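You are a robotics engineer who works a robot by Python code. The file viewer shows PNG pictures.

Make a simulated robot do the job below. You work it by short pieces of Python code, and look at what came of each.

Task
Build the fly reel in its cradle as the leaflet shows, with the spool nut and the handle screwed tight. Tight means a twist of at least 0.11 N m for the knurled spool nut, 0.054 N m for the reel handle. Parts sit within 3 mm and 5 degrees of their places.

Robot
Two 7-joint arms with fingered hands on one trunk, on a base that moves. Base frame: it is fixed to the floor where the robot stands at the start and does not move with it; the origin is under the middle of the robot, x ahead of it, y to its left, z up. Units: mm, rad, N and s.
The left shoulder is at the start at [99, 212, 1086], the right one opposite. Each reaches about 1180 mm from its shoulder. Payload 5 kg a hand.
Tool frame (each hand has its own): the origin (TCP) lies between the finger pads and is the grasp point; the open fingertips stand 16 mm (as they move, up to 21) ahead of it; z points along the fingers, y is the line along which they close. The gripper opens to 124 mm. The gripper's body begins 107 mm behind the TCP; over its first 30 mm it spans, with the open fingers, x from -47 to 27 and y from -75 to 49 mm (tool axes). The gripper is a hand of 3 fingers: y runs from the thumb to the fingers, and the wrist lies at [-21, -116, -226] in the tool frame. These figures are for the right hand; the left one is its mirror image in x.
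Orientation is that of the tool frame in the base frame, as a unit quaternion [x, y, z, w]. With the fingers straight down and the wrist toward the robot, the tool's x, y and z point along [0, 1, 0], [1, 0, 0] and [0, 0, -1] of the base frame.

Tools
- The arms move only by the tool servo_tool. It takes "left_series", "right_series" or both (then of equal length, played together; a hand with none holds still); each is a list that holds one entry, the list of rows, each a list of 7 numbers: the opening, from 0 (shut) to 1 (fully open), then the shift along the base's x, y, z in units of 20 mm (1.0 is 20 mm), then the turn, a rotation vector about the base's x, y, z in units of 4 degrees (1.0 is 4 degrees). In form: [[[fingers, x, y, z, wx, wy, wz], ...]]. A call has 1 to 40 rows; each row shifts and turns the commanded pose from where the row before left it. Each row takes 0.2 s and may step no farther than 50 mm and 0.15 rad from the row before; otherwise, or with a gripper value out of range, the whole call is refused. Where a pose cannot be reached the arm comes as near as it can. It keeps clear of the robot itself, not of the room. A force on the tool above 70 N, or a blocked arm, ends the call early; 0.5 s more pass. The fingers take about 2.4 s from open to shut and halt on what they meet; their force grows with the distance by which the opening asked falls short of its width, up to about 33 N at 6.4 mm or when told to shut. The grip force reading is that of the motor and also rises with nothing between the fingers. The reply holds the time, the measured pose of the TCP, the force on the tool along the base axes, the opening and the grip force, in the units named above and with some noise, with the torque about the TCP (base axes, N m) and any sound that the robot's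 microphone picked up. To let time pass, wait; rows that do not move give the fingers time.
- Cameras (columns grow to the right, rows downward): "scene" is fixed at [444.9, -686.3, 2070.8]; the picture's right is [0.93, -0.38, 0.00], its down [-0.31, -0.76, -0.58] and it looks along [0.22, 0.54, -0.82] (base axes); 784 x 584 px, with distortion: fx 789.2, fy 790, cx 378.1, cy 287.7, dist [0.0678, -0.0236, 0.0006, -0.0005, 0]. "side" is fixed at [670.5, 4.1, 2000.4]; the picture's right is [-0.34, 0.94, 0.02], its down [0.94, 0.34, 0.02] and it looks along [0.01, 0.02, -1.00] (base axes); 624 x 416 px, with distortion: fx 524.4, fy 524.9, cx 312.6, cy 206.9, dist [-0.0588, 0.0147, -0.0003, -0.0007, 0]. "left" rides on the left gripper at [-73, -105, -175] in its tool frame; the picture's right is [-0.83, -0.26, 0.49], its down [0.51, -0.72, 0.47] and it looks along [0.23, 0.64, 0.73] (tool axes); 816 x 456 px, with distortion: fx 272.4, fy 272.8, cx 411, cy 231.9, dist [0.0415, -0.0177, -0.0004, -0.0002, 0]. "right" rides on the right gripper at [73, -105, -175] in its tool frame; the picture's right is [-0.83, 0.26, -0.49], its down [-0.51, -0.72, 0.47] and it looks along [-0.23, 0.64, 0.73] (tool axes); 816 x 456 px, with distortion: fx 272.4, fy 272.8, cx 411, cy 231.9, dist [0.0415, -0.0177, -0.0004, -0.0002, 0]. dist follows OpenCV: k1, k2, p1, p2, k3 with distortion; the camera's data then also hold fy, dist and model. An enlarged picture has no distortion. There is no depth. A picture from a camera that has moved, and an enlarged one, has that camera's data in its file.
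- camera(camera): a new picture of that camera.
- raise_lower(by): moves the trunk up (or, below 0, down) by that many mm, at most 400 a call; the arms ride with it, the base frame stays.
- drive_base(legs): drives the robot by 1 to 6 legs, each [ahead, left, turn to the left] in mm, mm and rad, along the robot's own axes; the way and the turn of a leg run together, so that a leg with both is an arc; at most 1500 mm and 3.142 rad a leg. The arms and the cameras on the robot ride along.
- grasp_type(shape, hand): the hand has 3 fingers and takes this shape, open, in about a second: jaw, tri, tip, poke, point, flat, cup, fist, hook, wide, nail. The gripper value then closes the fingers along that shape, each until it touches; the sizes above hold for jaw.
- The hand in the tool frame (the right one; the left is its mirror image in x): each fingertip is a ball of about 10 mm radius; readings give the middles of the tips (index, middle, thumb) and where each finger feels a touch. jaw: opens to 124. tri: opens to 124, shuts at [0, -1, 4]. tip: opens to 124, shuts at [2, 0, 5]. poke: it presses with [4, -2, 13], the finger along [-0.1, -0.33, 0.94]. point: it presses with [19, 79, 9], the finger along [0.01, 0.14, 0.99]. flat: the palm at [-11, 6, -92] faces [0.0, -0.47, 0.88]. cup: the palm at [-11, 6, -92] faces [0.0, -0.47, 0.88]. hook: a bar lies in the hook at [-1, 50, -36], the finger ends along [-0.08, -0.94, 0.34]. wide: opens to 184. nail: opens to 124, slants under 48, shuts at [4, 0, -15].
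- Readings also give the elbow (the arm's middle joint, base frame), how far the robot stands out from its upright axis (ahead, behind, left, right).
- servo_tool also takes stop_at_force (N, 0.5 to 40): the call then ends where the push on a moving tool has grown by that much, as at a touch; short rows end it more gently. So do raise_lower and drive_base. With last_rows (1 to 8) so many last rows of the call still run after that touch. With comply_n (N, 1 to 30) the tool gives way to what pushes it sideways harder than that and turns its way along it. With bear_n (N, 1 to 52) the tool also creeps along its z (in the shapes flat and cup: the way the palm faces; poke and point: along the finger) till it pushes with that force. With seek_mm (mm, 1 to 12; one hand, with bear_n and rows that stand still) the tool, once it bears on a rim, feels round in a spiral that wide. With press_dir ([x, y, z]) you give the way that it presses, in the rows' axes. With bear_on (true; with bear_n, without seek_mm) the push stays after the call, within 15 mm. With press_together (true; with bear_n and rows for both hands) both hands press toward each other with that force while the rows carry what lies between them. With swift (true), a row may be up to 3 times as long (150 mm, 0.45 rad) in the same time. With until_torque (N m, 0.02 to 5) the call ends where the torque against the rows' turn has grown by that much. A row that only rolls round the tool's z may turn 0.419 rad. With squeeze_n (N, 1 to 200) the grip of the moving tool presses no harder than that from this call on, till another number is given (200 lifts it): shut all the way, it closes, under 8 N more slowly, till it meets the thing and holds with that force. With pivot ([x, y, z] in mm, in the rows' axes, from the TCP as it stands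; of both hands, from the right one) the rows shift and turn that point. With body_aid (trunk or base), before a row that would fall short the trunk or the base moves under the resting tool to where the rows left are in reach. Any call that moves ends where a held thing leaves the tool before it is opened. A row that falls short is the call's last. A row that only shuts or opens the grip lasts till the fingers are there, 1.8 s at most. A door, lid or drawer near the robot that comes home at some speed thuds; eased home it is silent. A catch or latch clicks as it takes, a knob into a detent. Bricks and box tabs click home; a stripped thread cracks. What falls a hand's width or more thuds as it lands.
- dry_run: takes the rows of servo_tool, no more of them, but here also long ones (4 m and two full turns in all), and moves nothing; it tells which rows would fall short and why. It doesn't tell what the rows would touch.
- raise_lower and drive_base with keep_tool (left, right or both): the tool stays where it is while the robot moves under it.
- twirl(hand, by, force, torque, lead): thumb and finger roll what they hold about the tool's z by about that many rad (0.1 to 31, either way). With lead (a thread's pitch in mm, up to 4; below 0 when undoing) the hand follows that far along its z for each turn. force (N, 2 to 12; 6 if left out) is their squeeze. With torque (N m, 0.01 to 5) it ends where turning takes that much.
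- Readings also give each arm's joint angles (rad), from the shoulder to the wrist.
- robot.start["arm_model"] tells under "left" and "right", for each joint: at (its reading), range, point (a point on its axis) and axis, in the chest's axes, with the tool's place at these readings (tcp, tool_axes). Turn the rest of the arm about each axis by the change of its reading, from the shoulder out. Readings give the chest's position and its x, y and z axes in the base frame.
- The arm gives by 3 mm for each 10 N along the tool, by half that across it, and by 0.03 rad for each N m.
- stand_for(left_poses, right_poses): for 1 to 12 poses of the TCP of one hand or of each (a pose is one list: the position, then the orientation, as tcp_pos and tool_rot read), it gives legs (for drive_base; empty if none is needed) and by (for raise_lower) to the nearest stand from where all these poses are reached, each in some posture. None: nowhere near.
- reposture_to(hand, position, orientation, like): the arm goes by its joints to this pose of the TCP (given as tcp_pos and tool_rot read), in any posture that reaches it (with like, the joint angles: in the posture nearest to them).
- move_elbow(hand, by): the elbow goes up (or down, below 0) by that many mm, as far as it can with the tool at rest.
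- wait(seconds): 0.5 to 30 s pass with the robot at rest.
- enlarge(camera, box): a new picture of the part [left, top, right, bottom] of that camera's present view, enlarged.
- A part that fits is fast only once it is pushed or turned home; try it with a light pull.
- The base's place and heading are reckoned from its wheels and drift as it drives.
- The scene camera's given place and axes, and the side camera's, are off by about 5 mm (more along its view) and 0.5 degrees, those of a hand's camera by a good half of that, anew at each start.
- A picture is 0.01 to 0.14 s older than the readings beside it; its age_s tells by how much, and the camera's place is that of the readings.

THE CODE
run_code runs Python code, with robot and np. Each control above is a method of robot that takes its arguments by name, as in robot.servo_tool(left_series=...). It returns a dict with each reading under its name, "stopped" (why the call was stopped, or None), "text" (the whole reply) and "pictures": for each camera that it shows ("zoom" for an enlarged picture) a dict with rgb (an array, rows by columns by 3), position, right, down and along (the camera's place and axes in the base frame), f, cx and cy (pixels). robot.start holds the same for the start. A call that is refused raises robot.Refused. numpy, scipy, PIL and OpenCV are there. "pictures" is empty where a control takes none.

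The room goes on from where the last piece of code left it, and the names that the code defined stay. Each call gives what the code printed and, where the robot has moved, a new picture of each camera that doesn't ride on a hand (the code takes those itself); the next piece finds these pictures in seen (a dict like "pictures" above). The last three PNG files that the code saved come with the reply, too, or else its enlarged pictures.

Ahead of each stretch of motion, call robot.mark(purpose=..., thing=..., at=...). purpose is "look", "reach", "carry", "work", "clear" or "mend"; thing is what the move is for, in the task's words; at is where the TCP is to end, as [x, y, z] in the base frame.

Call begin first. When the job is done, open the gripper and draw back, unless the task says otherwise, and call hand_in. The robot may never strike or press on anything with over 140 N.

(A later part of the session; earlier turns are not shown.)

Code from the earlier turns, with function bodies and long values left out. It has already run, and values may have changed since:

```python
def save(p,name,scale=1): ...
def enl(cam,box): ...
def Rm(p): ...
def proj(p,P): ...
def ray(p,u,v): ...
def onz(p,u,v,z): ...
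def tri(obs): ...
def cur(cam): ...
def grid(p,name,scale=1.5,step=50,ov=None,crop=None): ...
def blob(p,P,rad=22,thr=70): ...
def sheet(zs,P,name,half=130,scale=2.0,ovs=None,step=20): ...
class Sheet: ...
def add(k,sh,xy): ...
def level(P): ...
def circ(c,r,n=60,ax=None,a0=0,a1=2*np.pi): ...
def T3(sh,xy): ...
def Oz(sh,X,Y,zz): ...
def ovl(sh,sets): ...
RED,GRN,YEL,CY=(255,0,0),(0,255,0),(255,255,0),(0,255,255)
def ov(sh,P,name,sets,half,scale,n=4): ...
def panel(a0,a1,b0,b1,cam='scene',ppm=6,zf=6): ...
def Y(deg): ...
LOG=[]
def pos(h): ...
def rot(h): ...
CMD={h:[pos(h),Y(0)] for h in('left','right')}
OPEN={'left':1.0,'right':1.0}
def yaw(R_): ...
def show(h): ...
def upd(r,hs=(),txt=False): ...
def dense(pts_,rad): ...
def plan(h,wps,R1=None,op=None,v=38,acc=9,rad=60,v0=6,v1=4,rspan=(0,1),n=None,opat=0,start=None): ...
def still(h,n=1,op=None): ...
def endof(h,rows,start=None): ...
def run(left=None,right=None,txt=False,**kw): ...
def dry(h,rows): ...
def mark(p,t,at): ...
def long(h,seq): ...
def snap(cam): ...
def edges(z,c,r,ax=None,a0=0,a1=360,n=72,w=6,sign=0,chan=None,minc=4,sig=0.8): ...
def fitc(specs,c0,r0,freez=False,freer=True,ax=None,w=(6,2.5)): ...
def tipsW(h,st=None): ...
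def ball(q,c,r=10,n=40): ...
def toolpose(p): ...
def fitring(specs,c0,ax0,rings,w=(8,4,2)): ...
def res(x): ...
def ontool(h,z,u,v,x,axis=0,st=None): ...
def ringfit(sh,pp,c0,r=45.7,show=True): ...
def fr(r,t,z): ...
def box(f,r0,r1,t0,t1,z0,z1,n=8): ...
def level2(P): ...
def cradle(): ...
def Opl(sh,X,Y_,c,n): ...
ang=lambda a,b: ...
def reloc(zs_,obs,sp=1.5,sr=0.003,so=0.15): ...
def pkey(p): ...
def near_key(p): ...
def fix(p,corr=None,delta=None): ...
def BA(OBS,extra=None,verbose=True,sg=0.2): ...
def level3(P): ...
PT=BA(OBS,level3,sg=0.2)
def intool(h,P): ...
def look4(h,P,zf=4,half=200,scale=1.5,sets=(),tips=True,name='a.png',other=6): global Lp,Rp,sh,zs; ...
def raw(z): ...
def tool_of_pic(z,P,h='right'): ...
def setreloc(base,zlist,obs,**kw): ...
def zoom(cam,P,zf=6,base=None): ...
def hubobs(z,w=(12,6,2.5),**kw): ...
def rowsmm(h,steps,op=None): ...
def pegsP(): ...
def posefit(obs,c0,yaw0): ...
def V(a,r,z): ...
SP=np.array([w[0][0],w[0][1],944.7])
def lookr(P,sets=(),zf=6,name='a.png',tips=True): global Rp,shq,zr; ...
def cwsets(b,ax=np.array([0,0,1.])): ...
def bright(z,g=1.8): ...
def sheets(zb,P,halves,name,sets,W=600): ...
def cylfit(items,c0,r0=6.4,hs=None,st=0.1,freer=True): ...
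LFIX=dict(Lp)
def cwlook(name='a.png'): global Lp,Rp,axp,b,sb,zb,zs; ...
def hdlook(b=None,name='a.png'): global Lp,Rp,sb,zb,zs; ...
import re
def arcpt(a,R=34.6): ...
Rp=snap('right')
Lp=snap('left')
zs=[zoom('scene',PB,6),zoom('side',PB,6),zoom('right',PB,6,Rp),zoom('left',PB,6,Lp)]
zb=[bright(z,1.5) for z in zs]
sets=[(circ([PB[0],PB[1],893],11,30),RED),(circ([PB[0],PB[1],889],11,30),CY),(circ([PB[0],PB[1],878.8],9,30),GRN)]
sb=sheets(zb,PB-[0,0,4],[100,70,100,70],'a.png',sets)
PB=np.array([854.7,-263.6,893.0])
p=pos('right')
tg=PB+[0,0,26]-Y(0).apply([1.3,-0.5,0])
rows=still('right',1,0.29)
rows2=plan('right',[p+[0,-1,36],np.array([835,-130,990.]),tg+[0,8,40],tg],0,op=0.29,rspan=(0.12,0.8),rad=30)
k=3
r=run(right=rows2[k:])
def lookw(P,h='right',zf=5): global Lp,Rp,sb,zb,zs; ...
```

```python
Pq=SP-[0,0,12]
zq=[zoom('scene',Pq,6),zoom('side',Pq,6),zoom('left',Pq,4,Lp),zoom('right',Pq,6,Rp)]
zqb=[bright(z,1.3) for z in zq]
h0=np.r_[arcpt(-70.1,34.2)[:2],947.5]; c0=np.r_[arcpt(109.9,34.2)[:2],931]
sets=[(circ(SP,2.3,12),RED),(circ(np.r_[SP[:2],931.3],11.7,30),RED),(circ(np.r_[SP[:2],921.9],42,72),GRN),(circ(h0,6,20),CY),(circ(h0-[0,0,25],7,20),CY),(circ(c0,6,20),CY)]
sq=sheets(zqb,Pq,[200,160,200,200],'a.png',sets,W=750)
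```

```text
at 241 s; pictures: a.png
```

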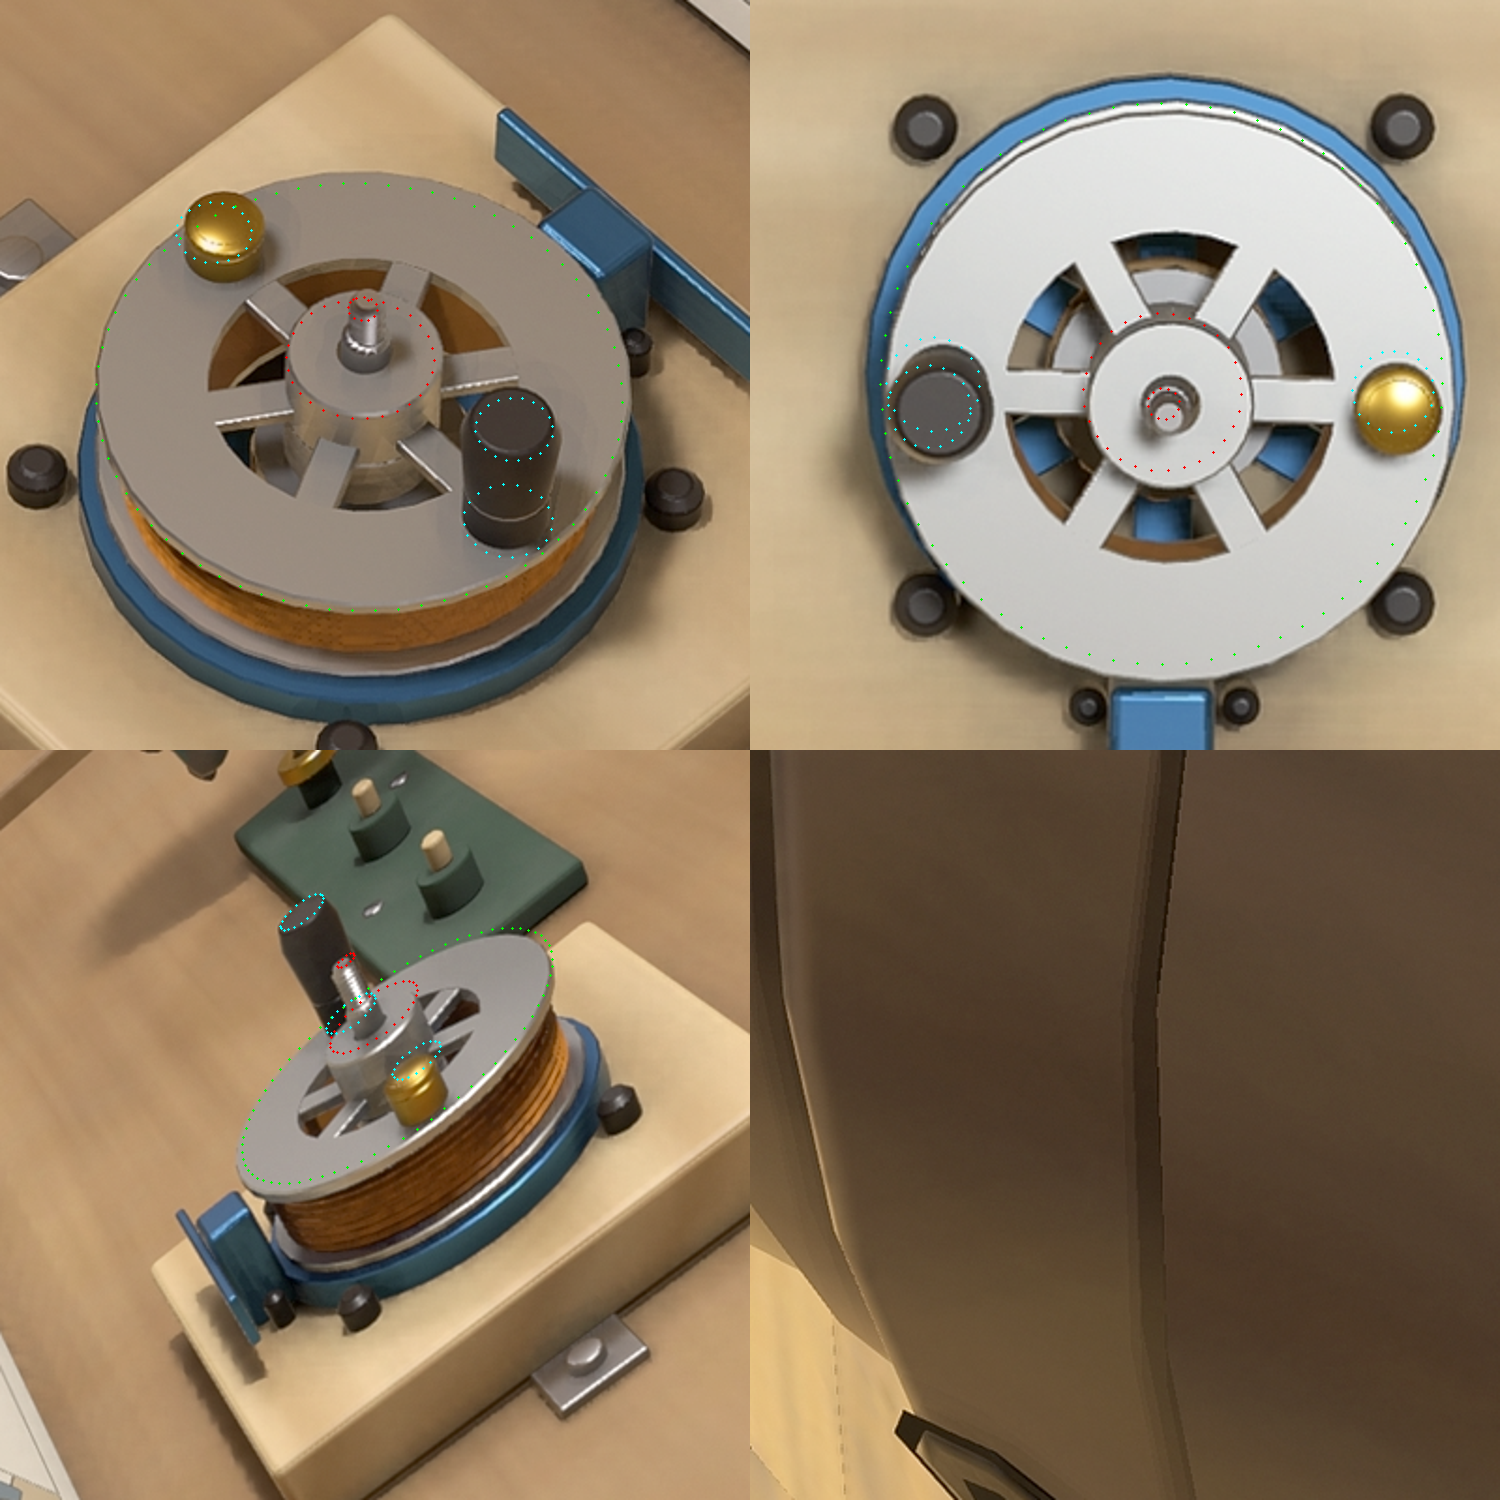

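```python
SP2=SP+np.array([1.0,0.85,0])
zq=[zoom('scene',SP2,6),zoom('side',SP2,6),zoom('left',SP2,6,Lp)]
zqb=[bright(z,1.3) for z in zq]
sets=[(circ(SP2,2.3,12),RED),(circ(np.r_[SP2[:2],931.3],12,40),RED),(circ(np.r_[SP2[:2],931.3],4,16),GRN),(circ(np.r_[SP2[:2],935],4,16),CY)]
sq=sheets(zqb,SP2-[0,0,8],[60,50,70],'a.png',sets,W=600)
```

```text
at 241 s; pictures: a.png
```

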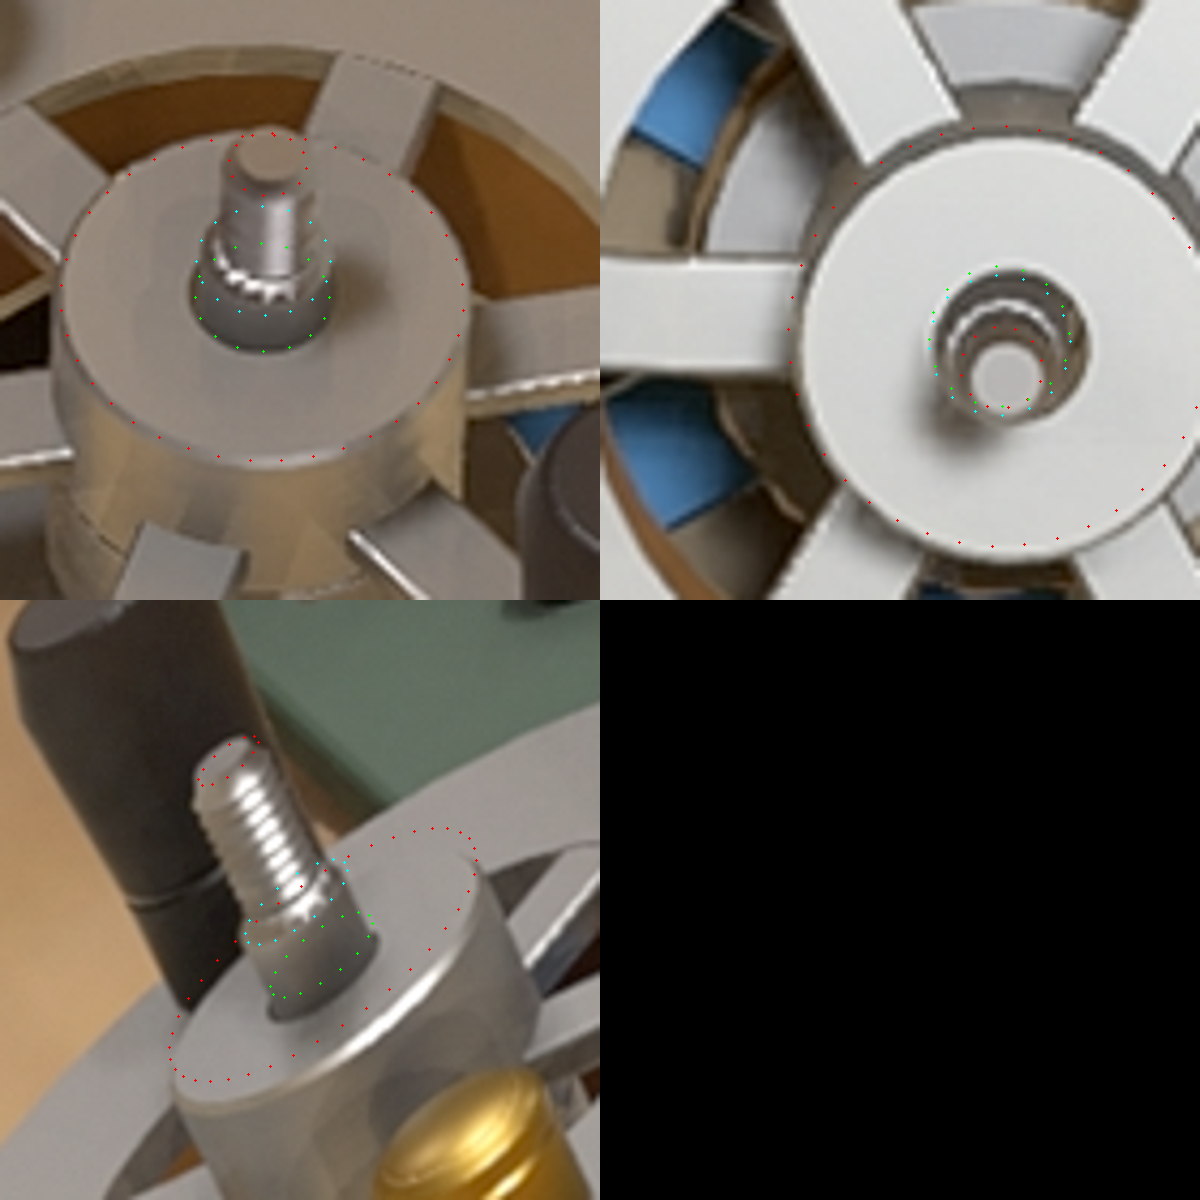

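```python
SP=np.array([801.15,62.2,944.5])
d=np.array([-1.0,-1.8,-22.9])
mark('reach','brass washer',pos('right')+d)
st=[(d[0]*.5,d[1]*.5,-6),(d[0]*.5,d[1]*.5,-7),(0,0,-5),(0,0,-3),(0,0,-1.9)]
r=run(right=rowsmm('right',st,0.25)+still('right',1,0.25),stop_at_force=4)
def lookw(P,zf=5,tips=True,halves=[220,90,130,100]):
    global Rp,Lp,zs,zb,sb
    Rp=snap('right'); Lp=snap('left'); Lp['reloc']=LFIX['reloc']
    zs=[zoom('right',P,zf,Rp),zoom('left',P,6,Lp),zoom('scene',P,6),zoom('side',P,6)]
    zb=[bright(z,1.6) for z in zs]
    sets=[(circ(P,11,30),RED),(circ(P-[0,0,5],11,30),CY),(circ(P,4.3,16),RED)]
    if tips:
        tw=tipsW('right'); sets+=[(circ(tw[0],9.8,24),GRN),(circ(tw[2],9.8,24),GRN)]
    sb=sheets(zb,P+[0,0,0],halves,'a.png',sets)
lookw(PB); print(intool('right',PB))
```

```text
t 242.7 stopped: None {"right joints allow a turn about the tool's z of": [5.585, -0.524]}
right pos [ 854.3 -265.1  895. ] cmd-meas [-0.1 -1.6  1.1] yaw -0.41 zax [-0.0014, -0.0042, -1.0] F [0.4, -0.7, -0.1] M [0.01, -0.02, -0.03] gap 29.4 gf 0.0
   tips [[0.9, 24.3, 5.0], [-13.0, -4.8, -57.0], [-0.3, -26.9, 3.6]] q [2.169, 0.942, -1.435, 1.751, -2.054, 1.243, -2.271] elbow [409.9, -578.3, 1076.6]
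[1.51 0.39 1.99]
at 243 s; pictures: scene, side, a.png
```

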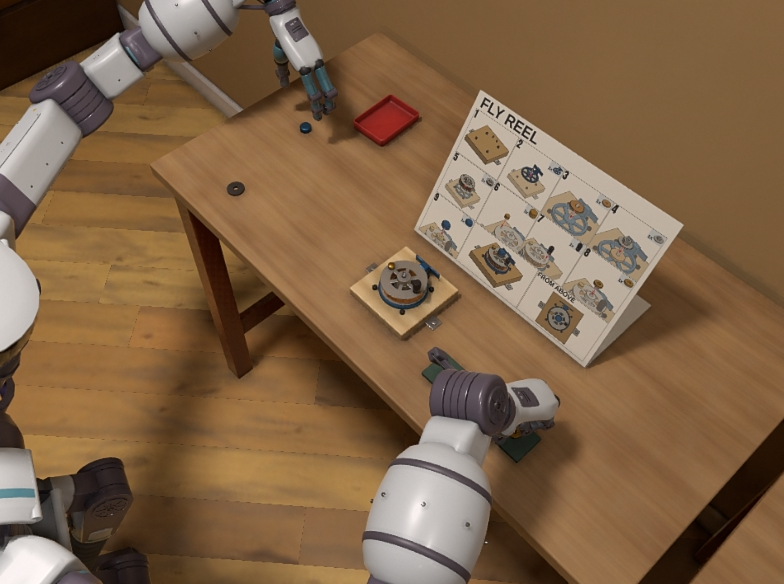

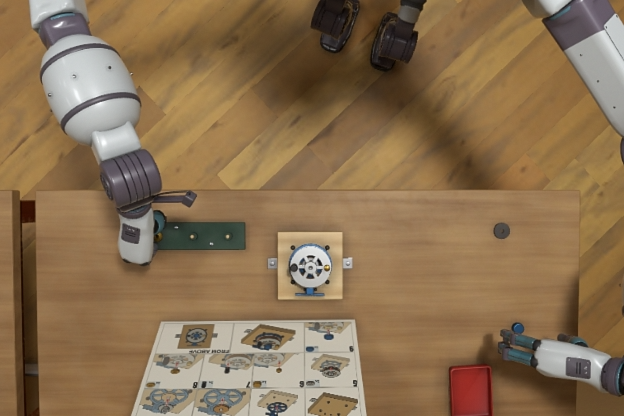

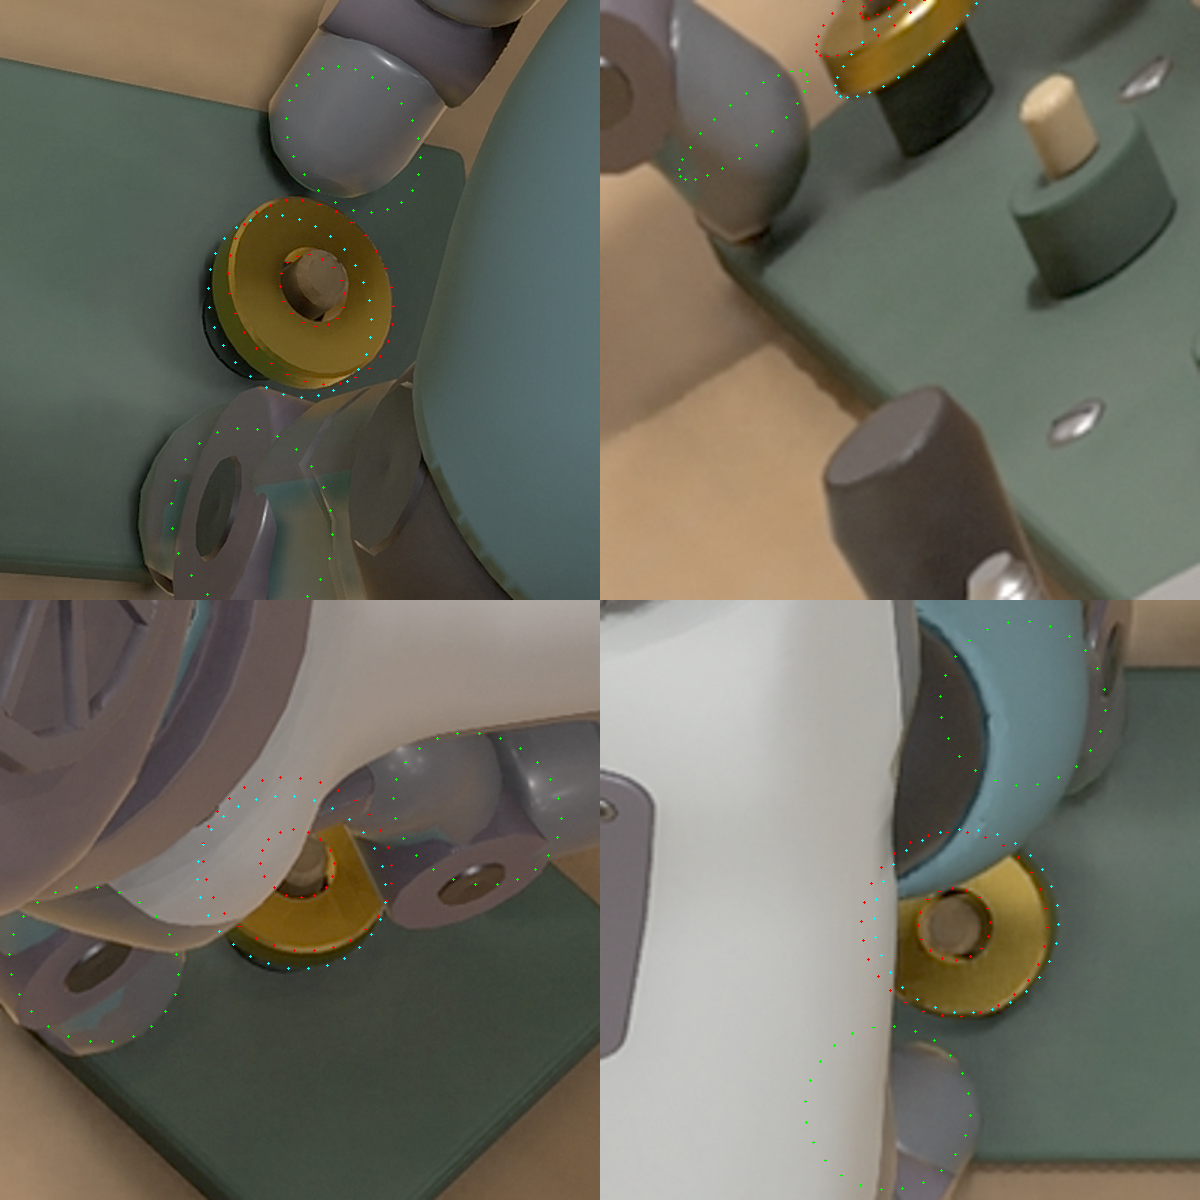

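```python
mark('reach','brass washer',pos('right')+[1.3,0.2,0])
r=run(right=rowsmm('right',[(1.3,0.2,0)])+still('right',2,0.0),squeeze_n=5)
print(r['right_touch'],r.get('right_mean force'))
ok=r['right_touch'][0] is not None and r['right_touch'][2] is not None and 15<r['right_finger_gap']<24
if ok:
    mark('carry','brass washer',pos('right')+[0,0,22])
    r=run(right=rowsmm('right',[(0,0,2),(0,0,4),(0,0,5),(0,0,6),(0,0,5)]))
    print(r['right_touch'])
Pw=pos('right')+rot('right').apply([1.3,-0.5,1.8])
lookw(Pw,tips=False)
```

```text
t 244.4 stopped: None {'left_mean force': [-0.02, 0.27, 0.23], 'right_mean force': [0.34, 0.11, 0.06], 'right_touch': [[1.9, 9.0, 6.2], None, [0.8, -11.7, 4.5]], "right joints allow a turn about the tool's z of": [5.585, -0.524]}
right pos [ 856.2 -265.2  896.2] cmd-meas [-0.7 -1.3 -0.1] yaw -0.41 zax [-0.0014, -0.0042, -1.0] F [0.2, -0.4, -0.3] M [0.02, 0.03, -0.02] gap 12.2 gf 4.6
   tips [[2.0, 16.4, 6.3], [-12.7, -4.1, -66.3], [0.2, -19.2, 3.8]] q [2.169, 0.939, -1.435, 1.747, -2.054, 1.243, -2.272] elbow [411.6, -578.3, 1075.6]
[[1.9, 9.0, 6.2], None, [0.8, -11.7, 4.5]] [0.34, 0.11, 0.06]
at 244 s; pictures: scene, side, a.png
```

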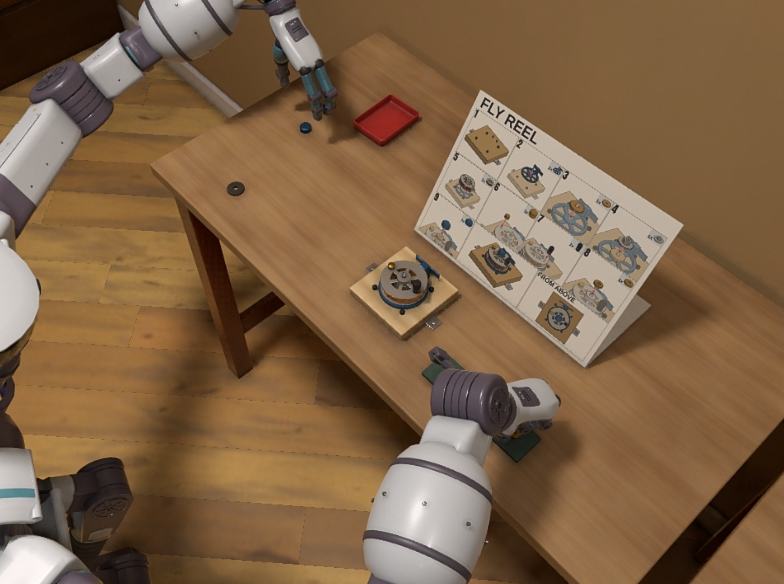

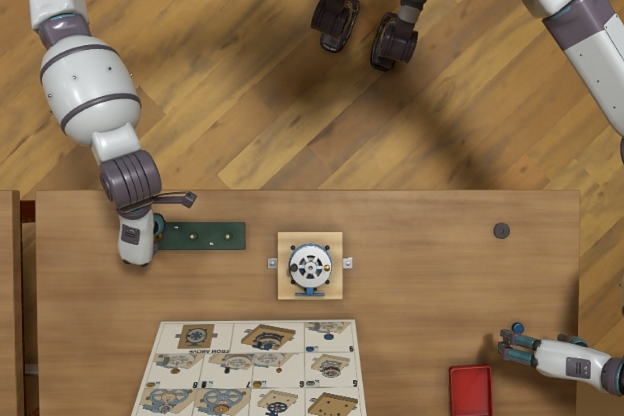

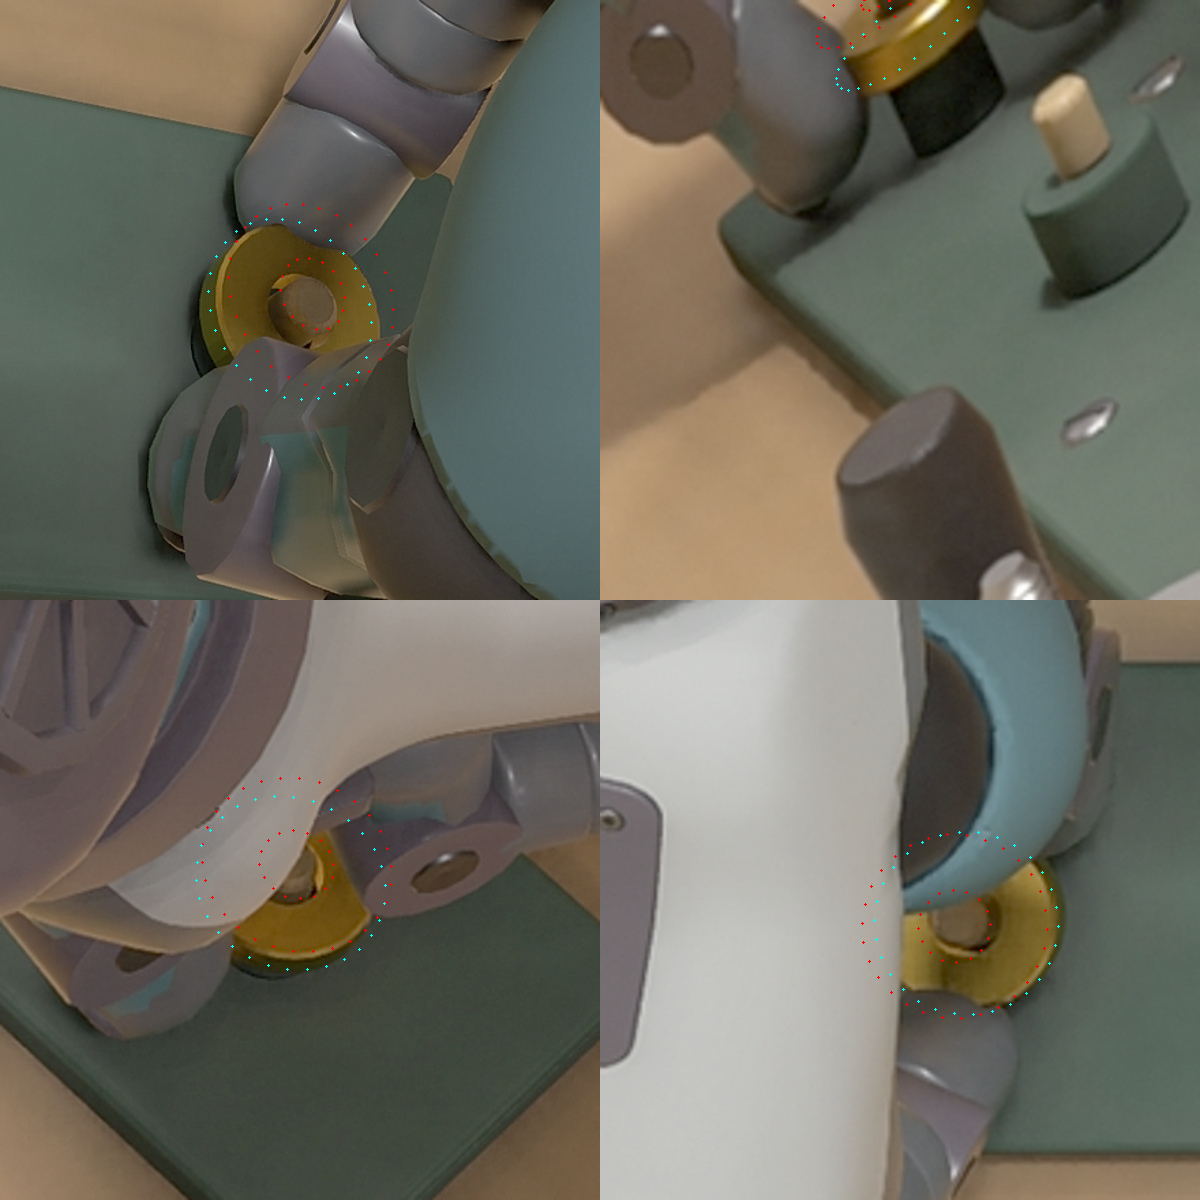

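```python
p=pos('right'); CMD['right'][0]=p.copy()
WW=np.array([1.5,-1.6,8.0])   # washer bottom centre in tool
tg=SP+[0,0,14]-Y(0).apply(WW)+[0,0,2]
print(tg)
mark('carry','brass washer',tg)
r=run(right=rowsmm('right',[(0,0,2),(0,0,4),(0,0,6),(0,0,8)]))
print(r['right_touch'])
if r['right_touch'][0] is not None and r['right_touch'][2] is not None and not r['stopped']:
    p=CMD['right'][0]
    rows=plan('right',[p+[0,8,45],np.array([825,-80,1000.]),tg+[0,-6,26],tg],0,v0=10,rad=35)
    print(len(rows)); r=run(right=rows); print(r['right_touch'])
def lookw2(W,zf=5,halves=[220,110,130,100],h='right'):
    global Rp,Lp,zs,zb,sb
    P=pos(h)+rot(h).apply(W); print('pred bottom-SP',P-SP)
    Rp=snap('right'); Lp=snap('left'); Lp['reloc']=LFIX['reloc']
    C=(P+SP)/2
    zs=[zoom('right',C,zf,Rp),zoom('left',C,6,Lp),zoom('scene',C,6),zoom('side',C,6)]
    zb=[bright(z,1.6) for z in zs]
    sets=[(circ(P+[0,0,5],11,30),RED),(circ(P,11,30),CY),(circ(P+[0,0,5],4.3,16),RED),(circ(SP,2.3,12),GRN),(circ(SP-[0,0,14.3],12,30),GRN)]
    sb=sheets(zb,C,halves,'a.png',sets); return P
P=lookw2(WW)
```

```text
[802.75  60.7  968.5 ]
t 245.6 stopped: None {'right_touch': [[2.1, 8.8, 5.8], None, [0.0, -11.4, 3.9]], "right joints allow a turn about the tool's z of": [5.585, -0.524]}
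right pos [ 855.3 -264.5  914.4] cmd-meas [ 0.9 -0.7  1.8] yaw -0.41 zax [-0.0014, -0.0042, -1.0] F [-0.7, -0.1, 0.5] M [0.0, 0.01, -0.01] gap 12.3 gf 5.0
   tips [[2.0, 16.4, 6.3], [-12.7, -2.0, -68.8], [0.2, -19.2, 3.8]] q [2.189, 0.937, -1.421, 1.742, -2.033, 1.267, -2.285] elbow [410.8, -574.2, 1080.9]
[[2.1, 8.8, 5.8], None, [0.0, -11.4, 3.9]]
14
t 248.7 stopped: None {'right_touch': [[1.7, 8.8, 6.3], None, [-0.2, -11.2, 4.4]], "right joints allow a turn about the tool's z of": [4.887, -0.873]}
right pos [802.5  61.4 968.4] cmd-meas [ 0.25 -0.7   0.1 ] yaw -0.41 zax [-0.0014, -0.0042, -1.0] F [-0.2, 0.2, 0.0] M [-0.02, 0.03, -0.02] gap 12.2 gf 4.8
   tips [[2.0, 16.4, 6.3], [-12.7, -2.0, -68.8], [0.2, -19.2, 3.8]] q [2.285, 0.421, -1.447, 1.737, -2.093, 1.548, -1.843] elbow [548.2, -374.5, 1130.4]
[[1.7, 8.8, 6.3], None, [-0.2, -11.2, 4.4]]
pred bottom-SP [-0.25  0.68 15.9 ]
at 249 s; pictures: scene, side, a.png
```

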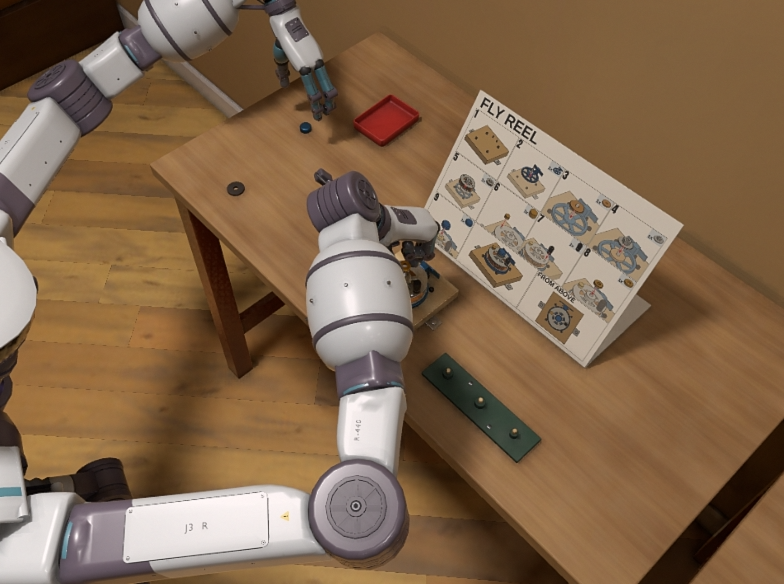

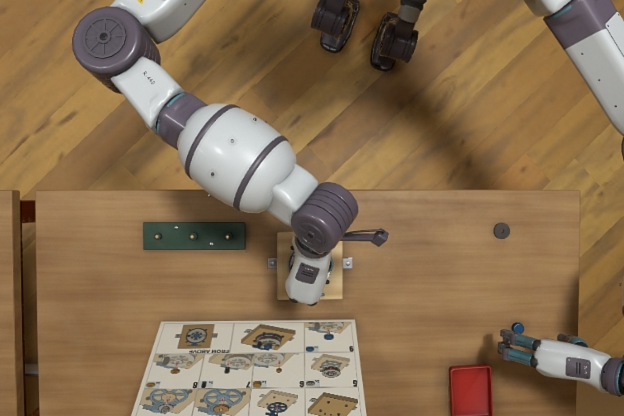

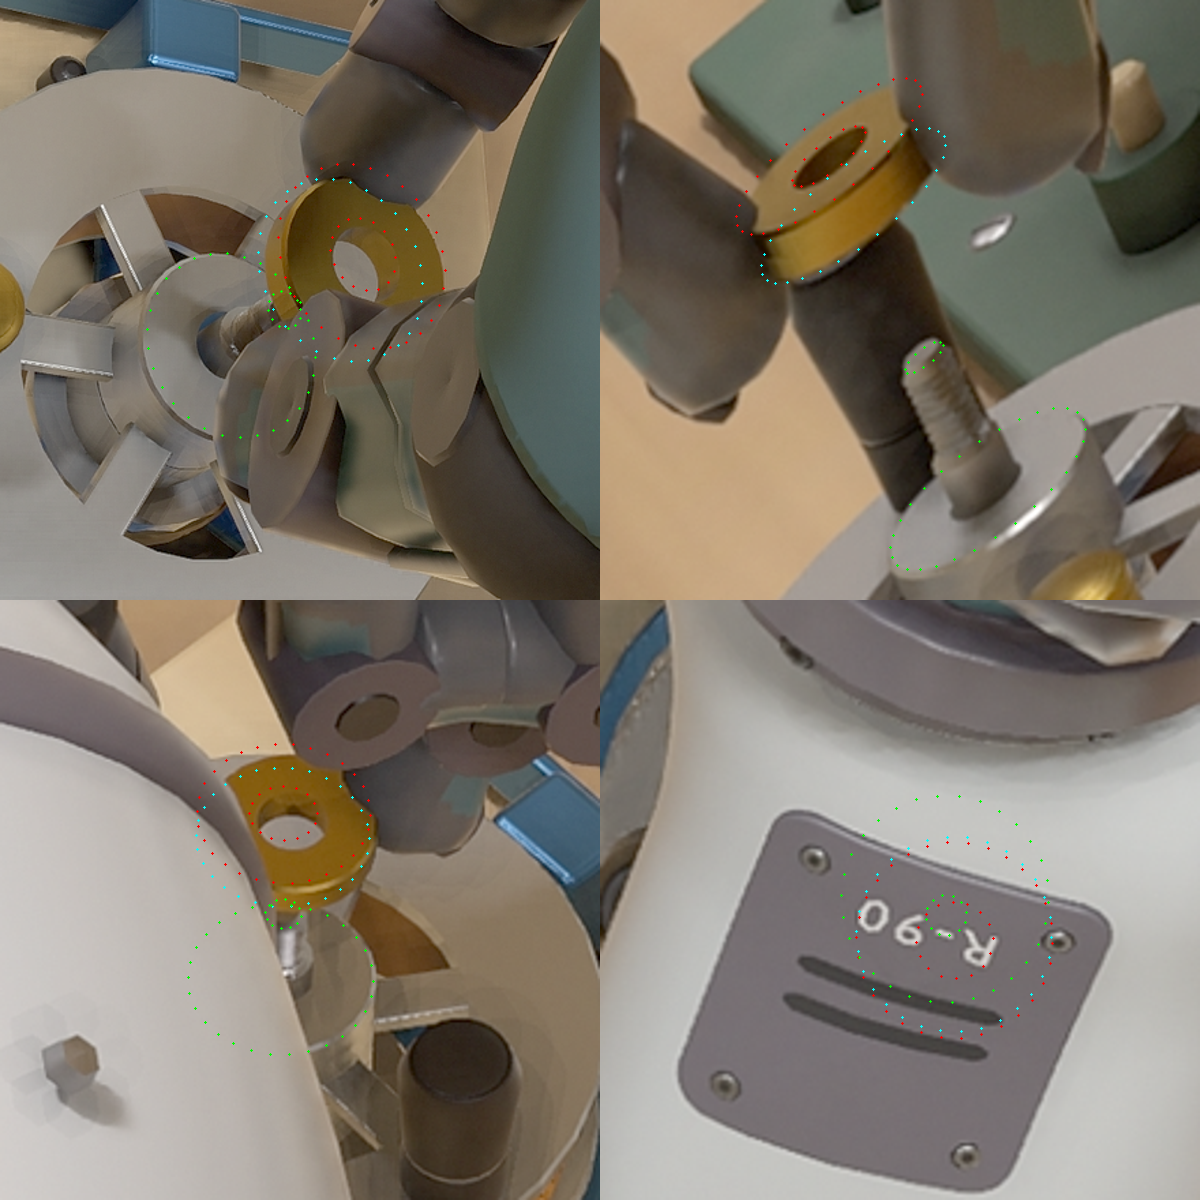

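```python
cl=[(333,250,'h'),(345,229,'h'),(370,228,'h'),(392,250,'h'),(398,285,'h'),(340,285,'h'),(288,240,'t'),(300,200,'t'),(330,180,'t'),(430,222,'t'),(444,275,'t'),(296,285,'t'),(267,262,'b'),(275,220,'b'),(280,305,'b'),
(797,183,'h'),(830,141,'h'),(864,131,'h'),(835,172,'h'),(780,231,'t'),(830,204,'t'),(890,145,'t'),(800,141,'t'),(850,103,'t'),(790,279,'b'),(850,251,'b'),(910,197,'b'),
(259,822,'h'),(290,793,'h'),(325,824,'h'),(292,850,'h'),(245,770,'t'),(285,755,'t'),(373,830,'t'),(340,885,'t'),(290,895,'t'),(290,912,'b'),(340,897,'b')]
it=[(*sb(x,y),k) for x,y,k in cl]
c,n_,r_,H=cylfit(it,P,11,hs={'b':(0,0,False),'t':(5,-0.3,False),'h':(5,-6.7,False)},st=0.3)
print('bottom-SP',c-SP,'in tool',intool('right',c))
sets=[(circ(c,r_,40,ax=n_),CY),(circ(c+5*n_,r_-.3,40,ax=n_),RED),(circ(c+5*n_,4.3,20,ax=n_),RED),(circ(c,4.3,20,ax=n_),CY),(circ(SP,2.3,12),GRN)]
sb2=sheets(zb[:3],c+[0,0,0],[120,75,70],'b.png',sets,W=600)
```

```text
[800.89  61.78 959.81] [0.037, -0.017, 0.999] r 10.94 {'b': 0, 't': 5, 'h': 5} [ 0.63  0.27 -0.3  -0.56  0.2   1.16  0.17  0.08 -0.39  0.05 -0.35  0.3  -0.13 -0.07 -0.31 -0.13  0.08 -0.14  0.05  0.09  0.27 -0.03  0.1   0.03 -0.61 -0.36
 -0.4  -0.48  0.39  0.39  0.05 -0.7   0.09  0.1   0.77  0.59 -0.46 -0.56  0.02 -0.01 -0.02]
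bottom-SP [-0.26 -0.42 15.31] in tool [ 0.41 -1.6   8.59]
at 249 s; pictures: b.png
```

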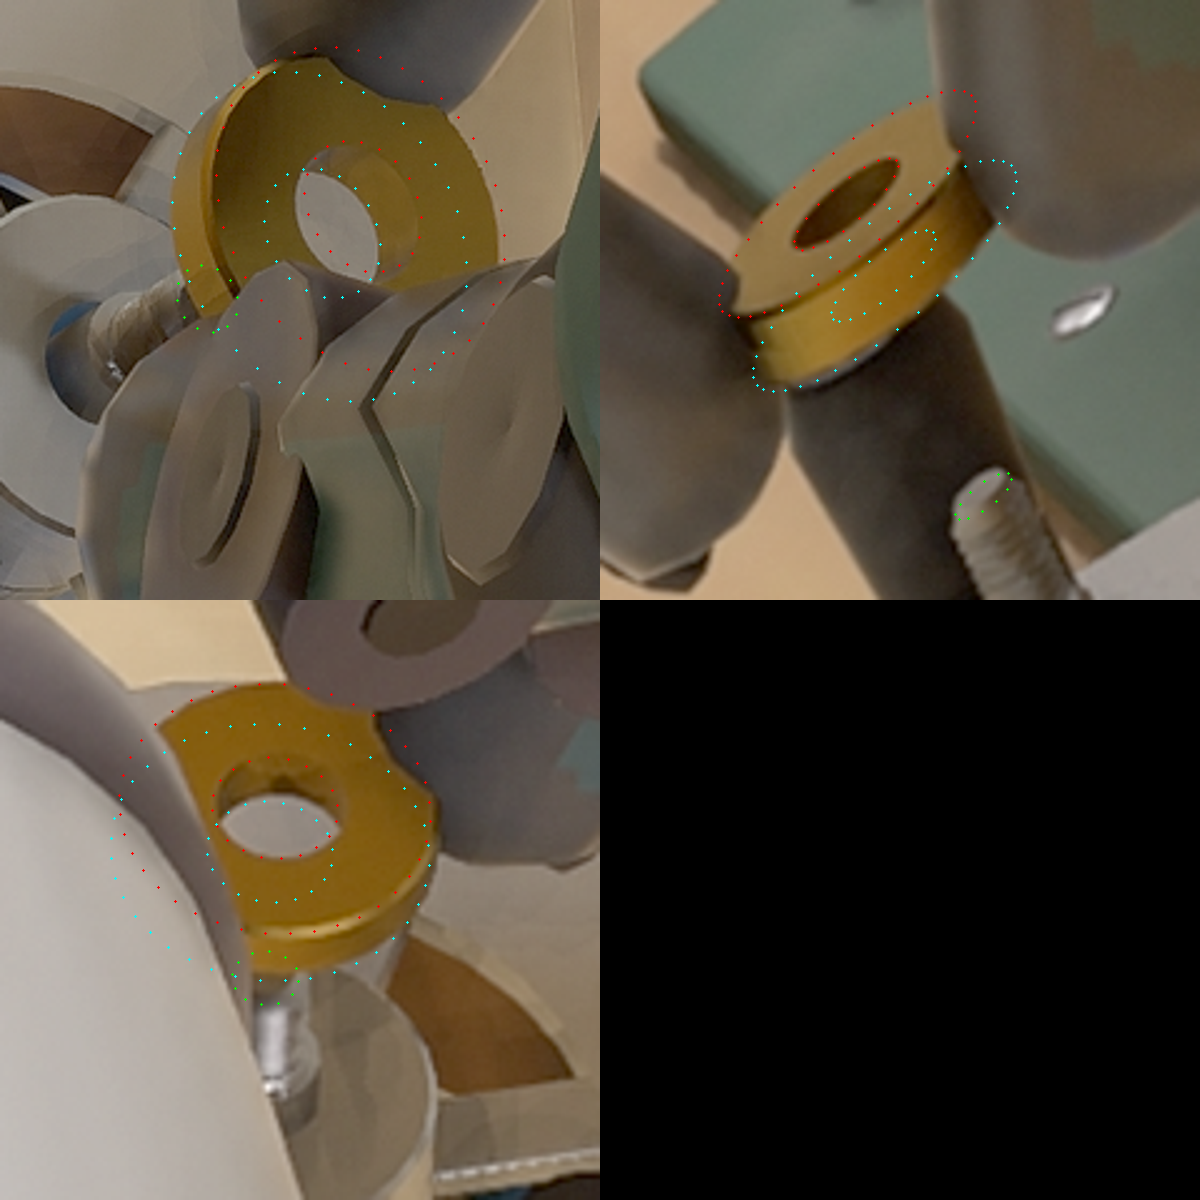

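```python
WW=np.array([0.6,-1.6,8.5])
mark('carry','brass washer',pos('right')+[0.2,0.3,-28])
st=[(0.1,0.2,-4),(0.1,0.1,-5),(0,0,-4),(0,0,-3),(0,0,-3),(0,0,-3),(0,0,-2),(0,0,-1.5),(0,0,-1.5),(0,0,-1.2)]
r=run(right=rowsmm('right',st),stop_at_force=2.5); print(r['right_touch'])
P=lookw2(WW)
```

```text
t 251.4 stopped: stopped in row 10 (right hand): the force on the tool changed by as much as was asked; the commanded pose now lies on the row's line, as far along as the tool got {'right_touch': [[2.7, 8.7, 5.7], None, [0.7, -11.6, 3.8]], "right joints allow a turn about the tool's z of": [5.236, -0.873], 'stopped in row 10 (right hand)': "the force on the tool changed by as much as was asked; the commanded pose now lies on the row's line, as far along as the tool got"}
right pos [803.6  60.6 940.7] cmd-meas [0. 0. 0.] yaw -0.41 zax [-0.0014, -0.0042, -1.0] F [-0.7, -0.2, -0.8] M [0.03, 0.01, 0.01] gap 14.1 gf 5.5
   tips [[2.1, 16.0, 5.4], [-12.7, -2.0, -68.8], [0.3, -19.1, 3.3]] q [2.253, 0.424, -1.468, 1.749, -2.126, 1.525, -1.826] elbow [551.0, -377.0, 1113.8]
[[2.7, 8.7, 5.7], None, [0.7, -11.6, 3.8]]
pred bottom-SP [  0.84  -1.02 -12.3 ]
at 251 s; pictures: scene, side, a.png
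```

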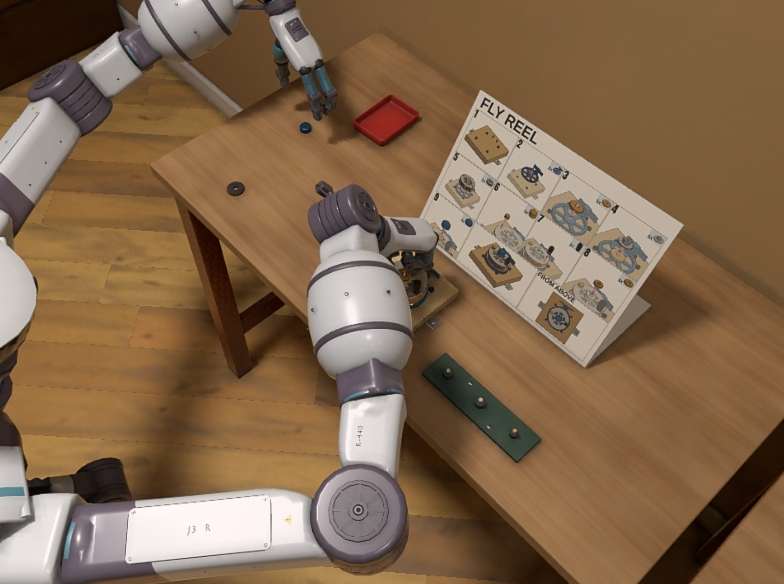

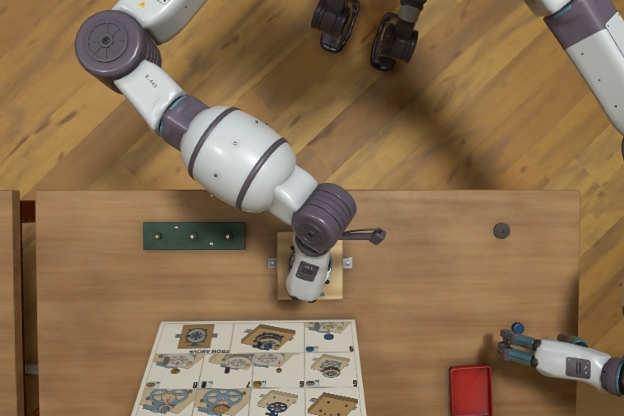

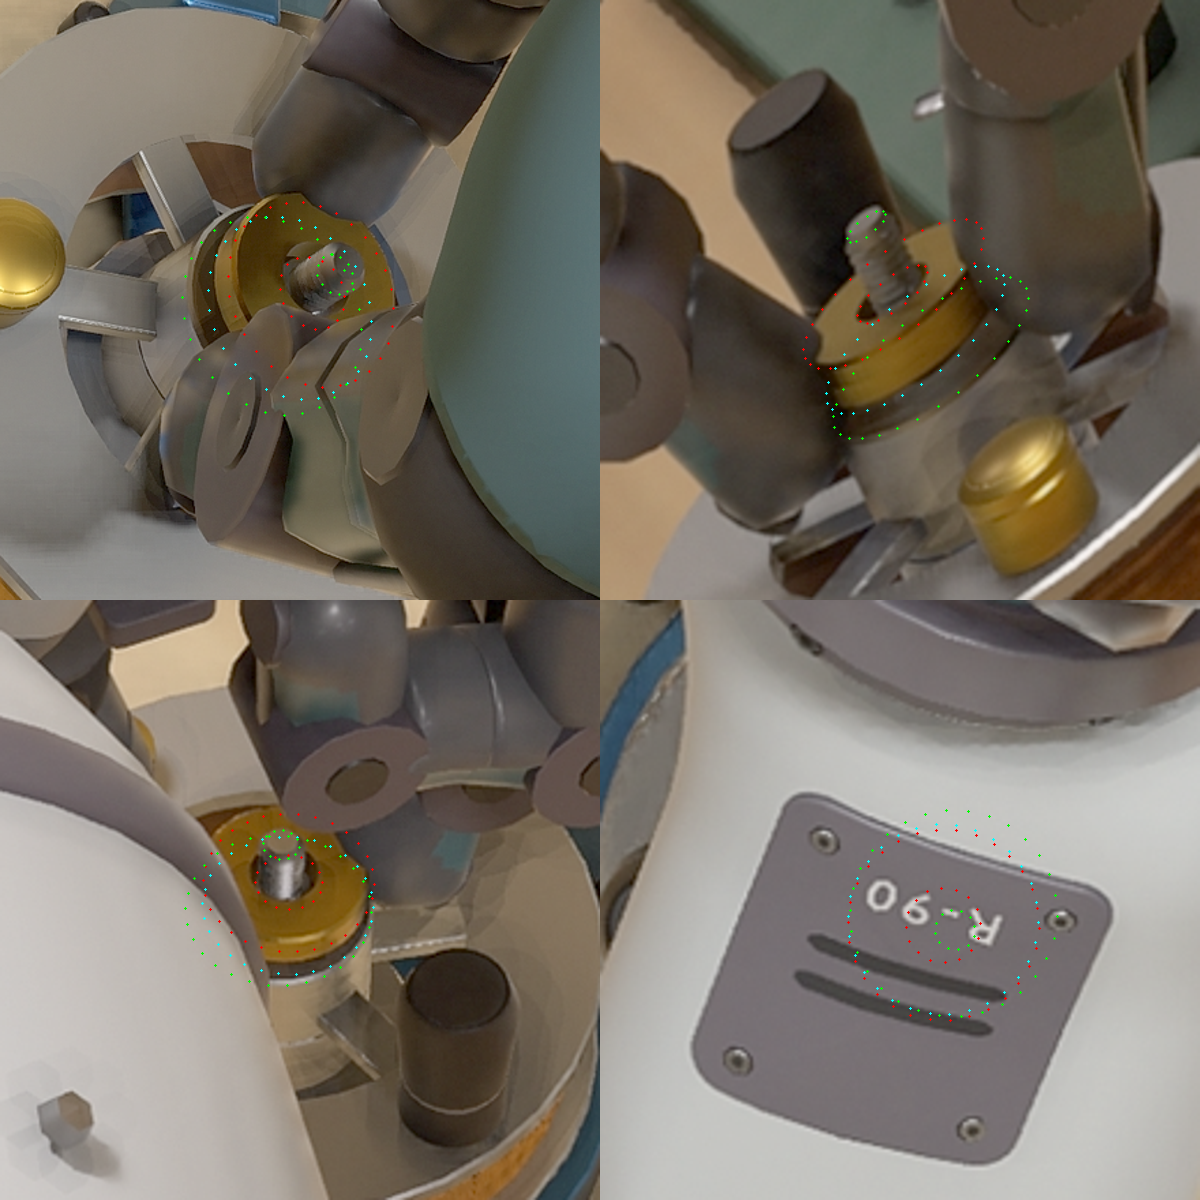

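```python
p=pos('right'); CMD['right'][0]=p.copy()
park=np.array([740,-200,1010.])
mark('clear','brass washer',park)
rows=still('right',1,0.27); OPEN['right']=0.27
rows2=plan('right',[p+[0,0,52],park],15,op=0.27,v0=4,acc=8,rad=25,rspan=(0.25,1))
dry('right',rows2)
r=run(right=rows+rows2)
Rp=snap('right'); Lp=snap('left'); Lp['reloc']=LFIX['reloc']
C=SP-[0,0,10]
zs=[zoom('right',C,6,Rp),zoom('left',C,6,Lp),zoom('scene',C,6),zoom('side',C,6)]
zb=[bright(z,1.3) for z in zs]
P=np.r_[SP[:2],930.2]
sets=[(circ(P+[0,0,5],11,30),RED),(circ(P,11,30),CY),(circ(SP,2.3,12),GRN)]
sb=sheets(zb,C,[200,110,100,80],'a.png',sets)
```

```text
every row is in reach
right fingertips at the last pose, as now bent (base frame): [[755.0, -194.0, 1005.0], [741.0, -213.0, 1079.0], [722.0, -204.0, 1006.0]]
t 255.8 stopped: None {"right joints allow a turn about the tool's z of": [5.585, -0.349]}
right pos [ 740.3 -199.6 1009.6] cmd-meas [-0.3 -0.4  0.4] yaw 14.22 zax [-0.0004, 0.0028, -1.0] F [-0.6, -0.6, 1.1] M [-0.01, 0.0, -0.01] gap 29.9 gf 0.1
   tips [[1.3, 25.7, 6.7], [-12.4, -4.1, -57.2], [-0.4, -28.1, 4.2]] q [2.258, 1.002, -1.307, 2.007, -1.852, 1.367, -2.374] elbow [385.1, -595.4, 1113.6]
at 256 s; pictures: scene, side, a.png
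```

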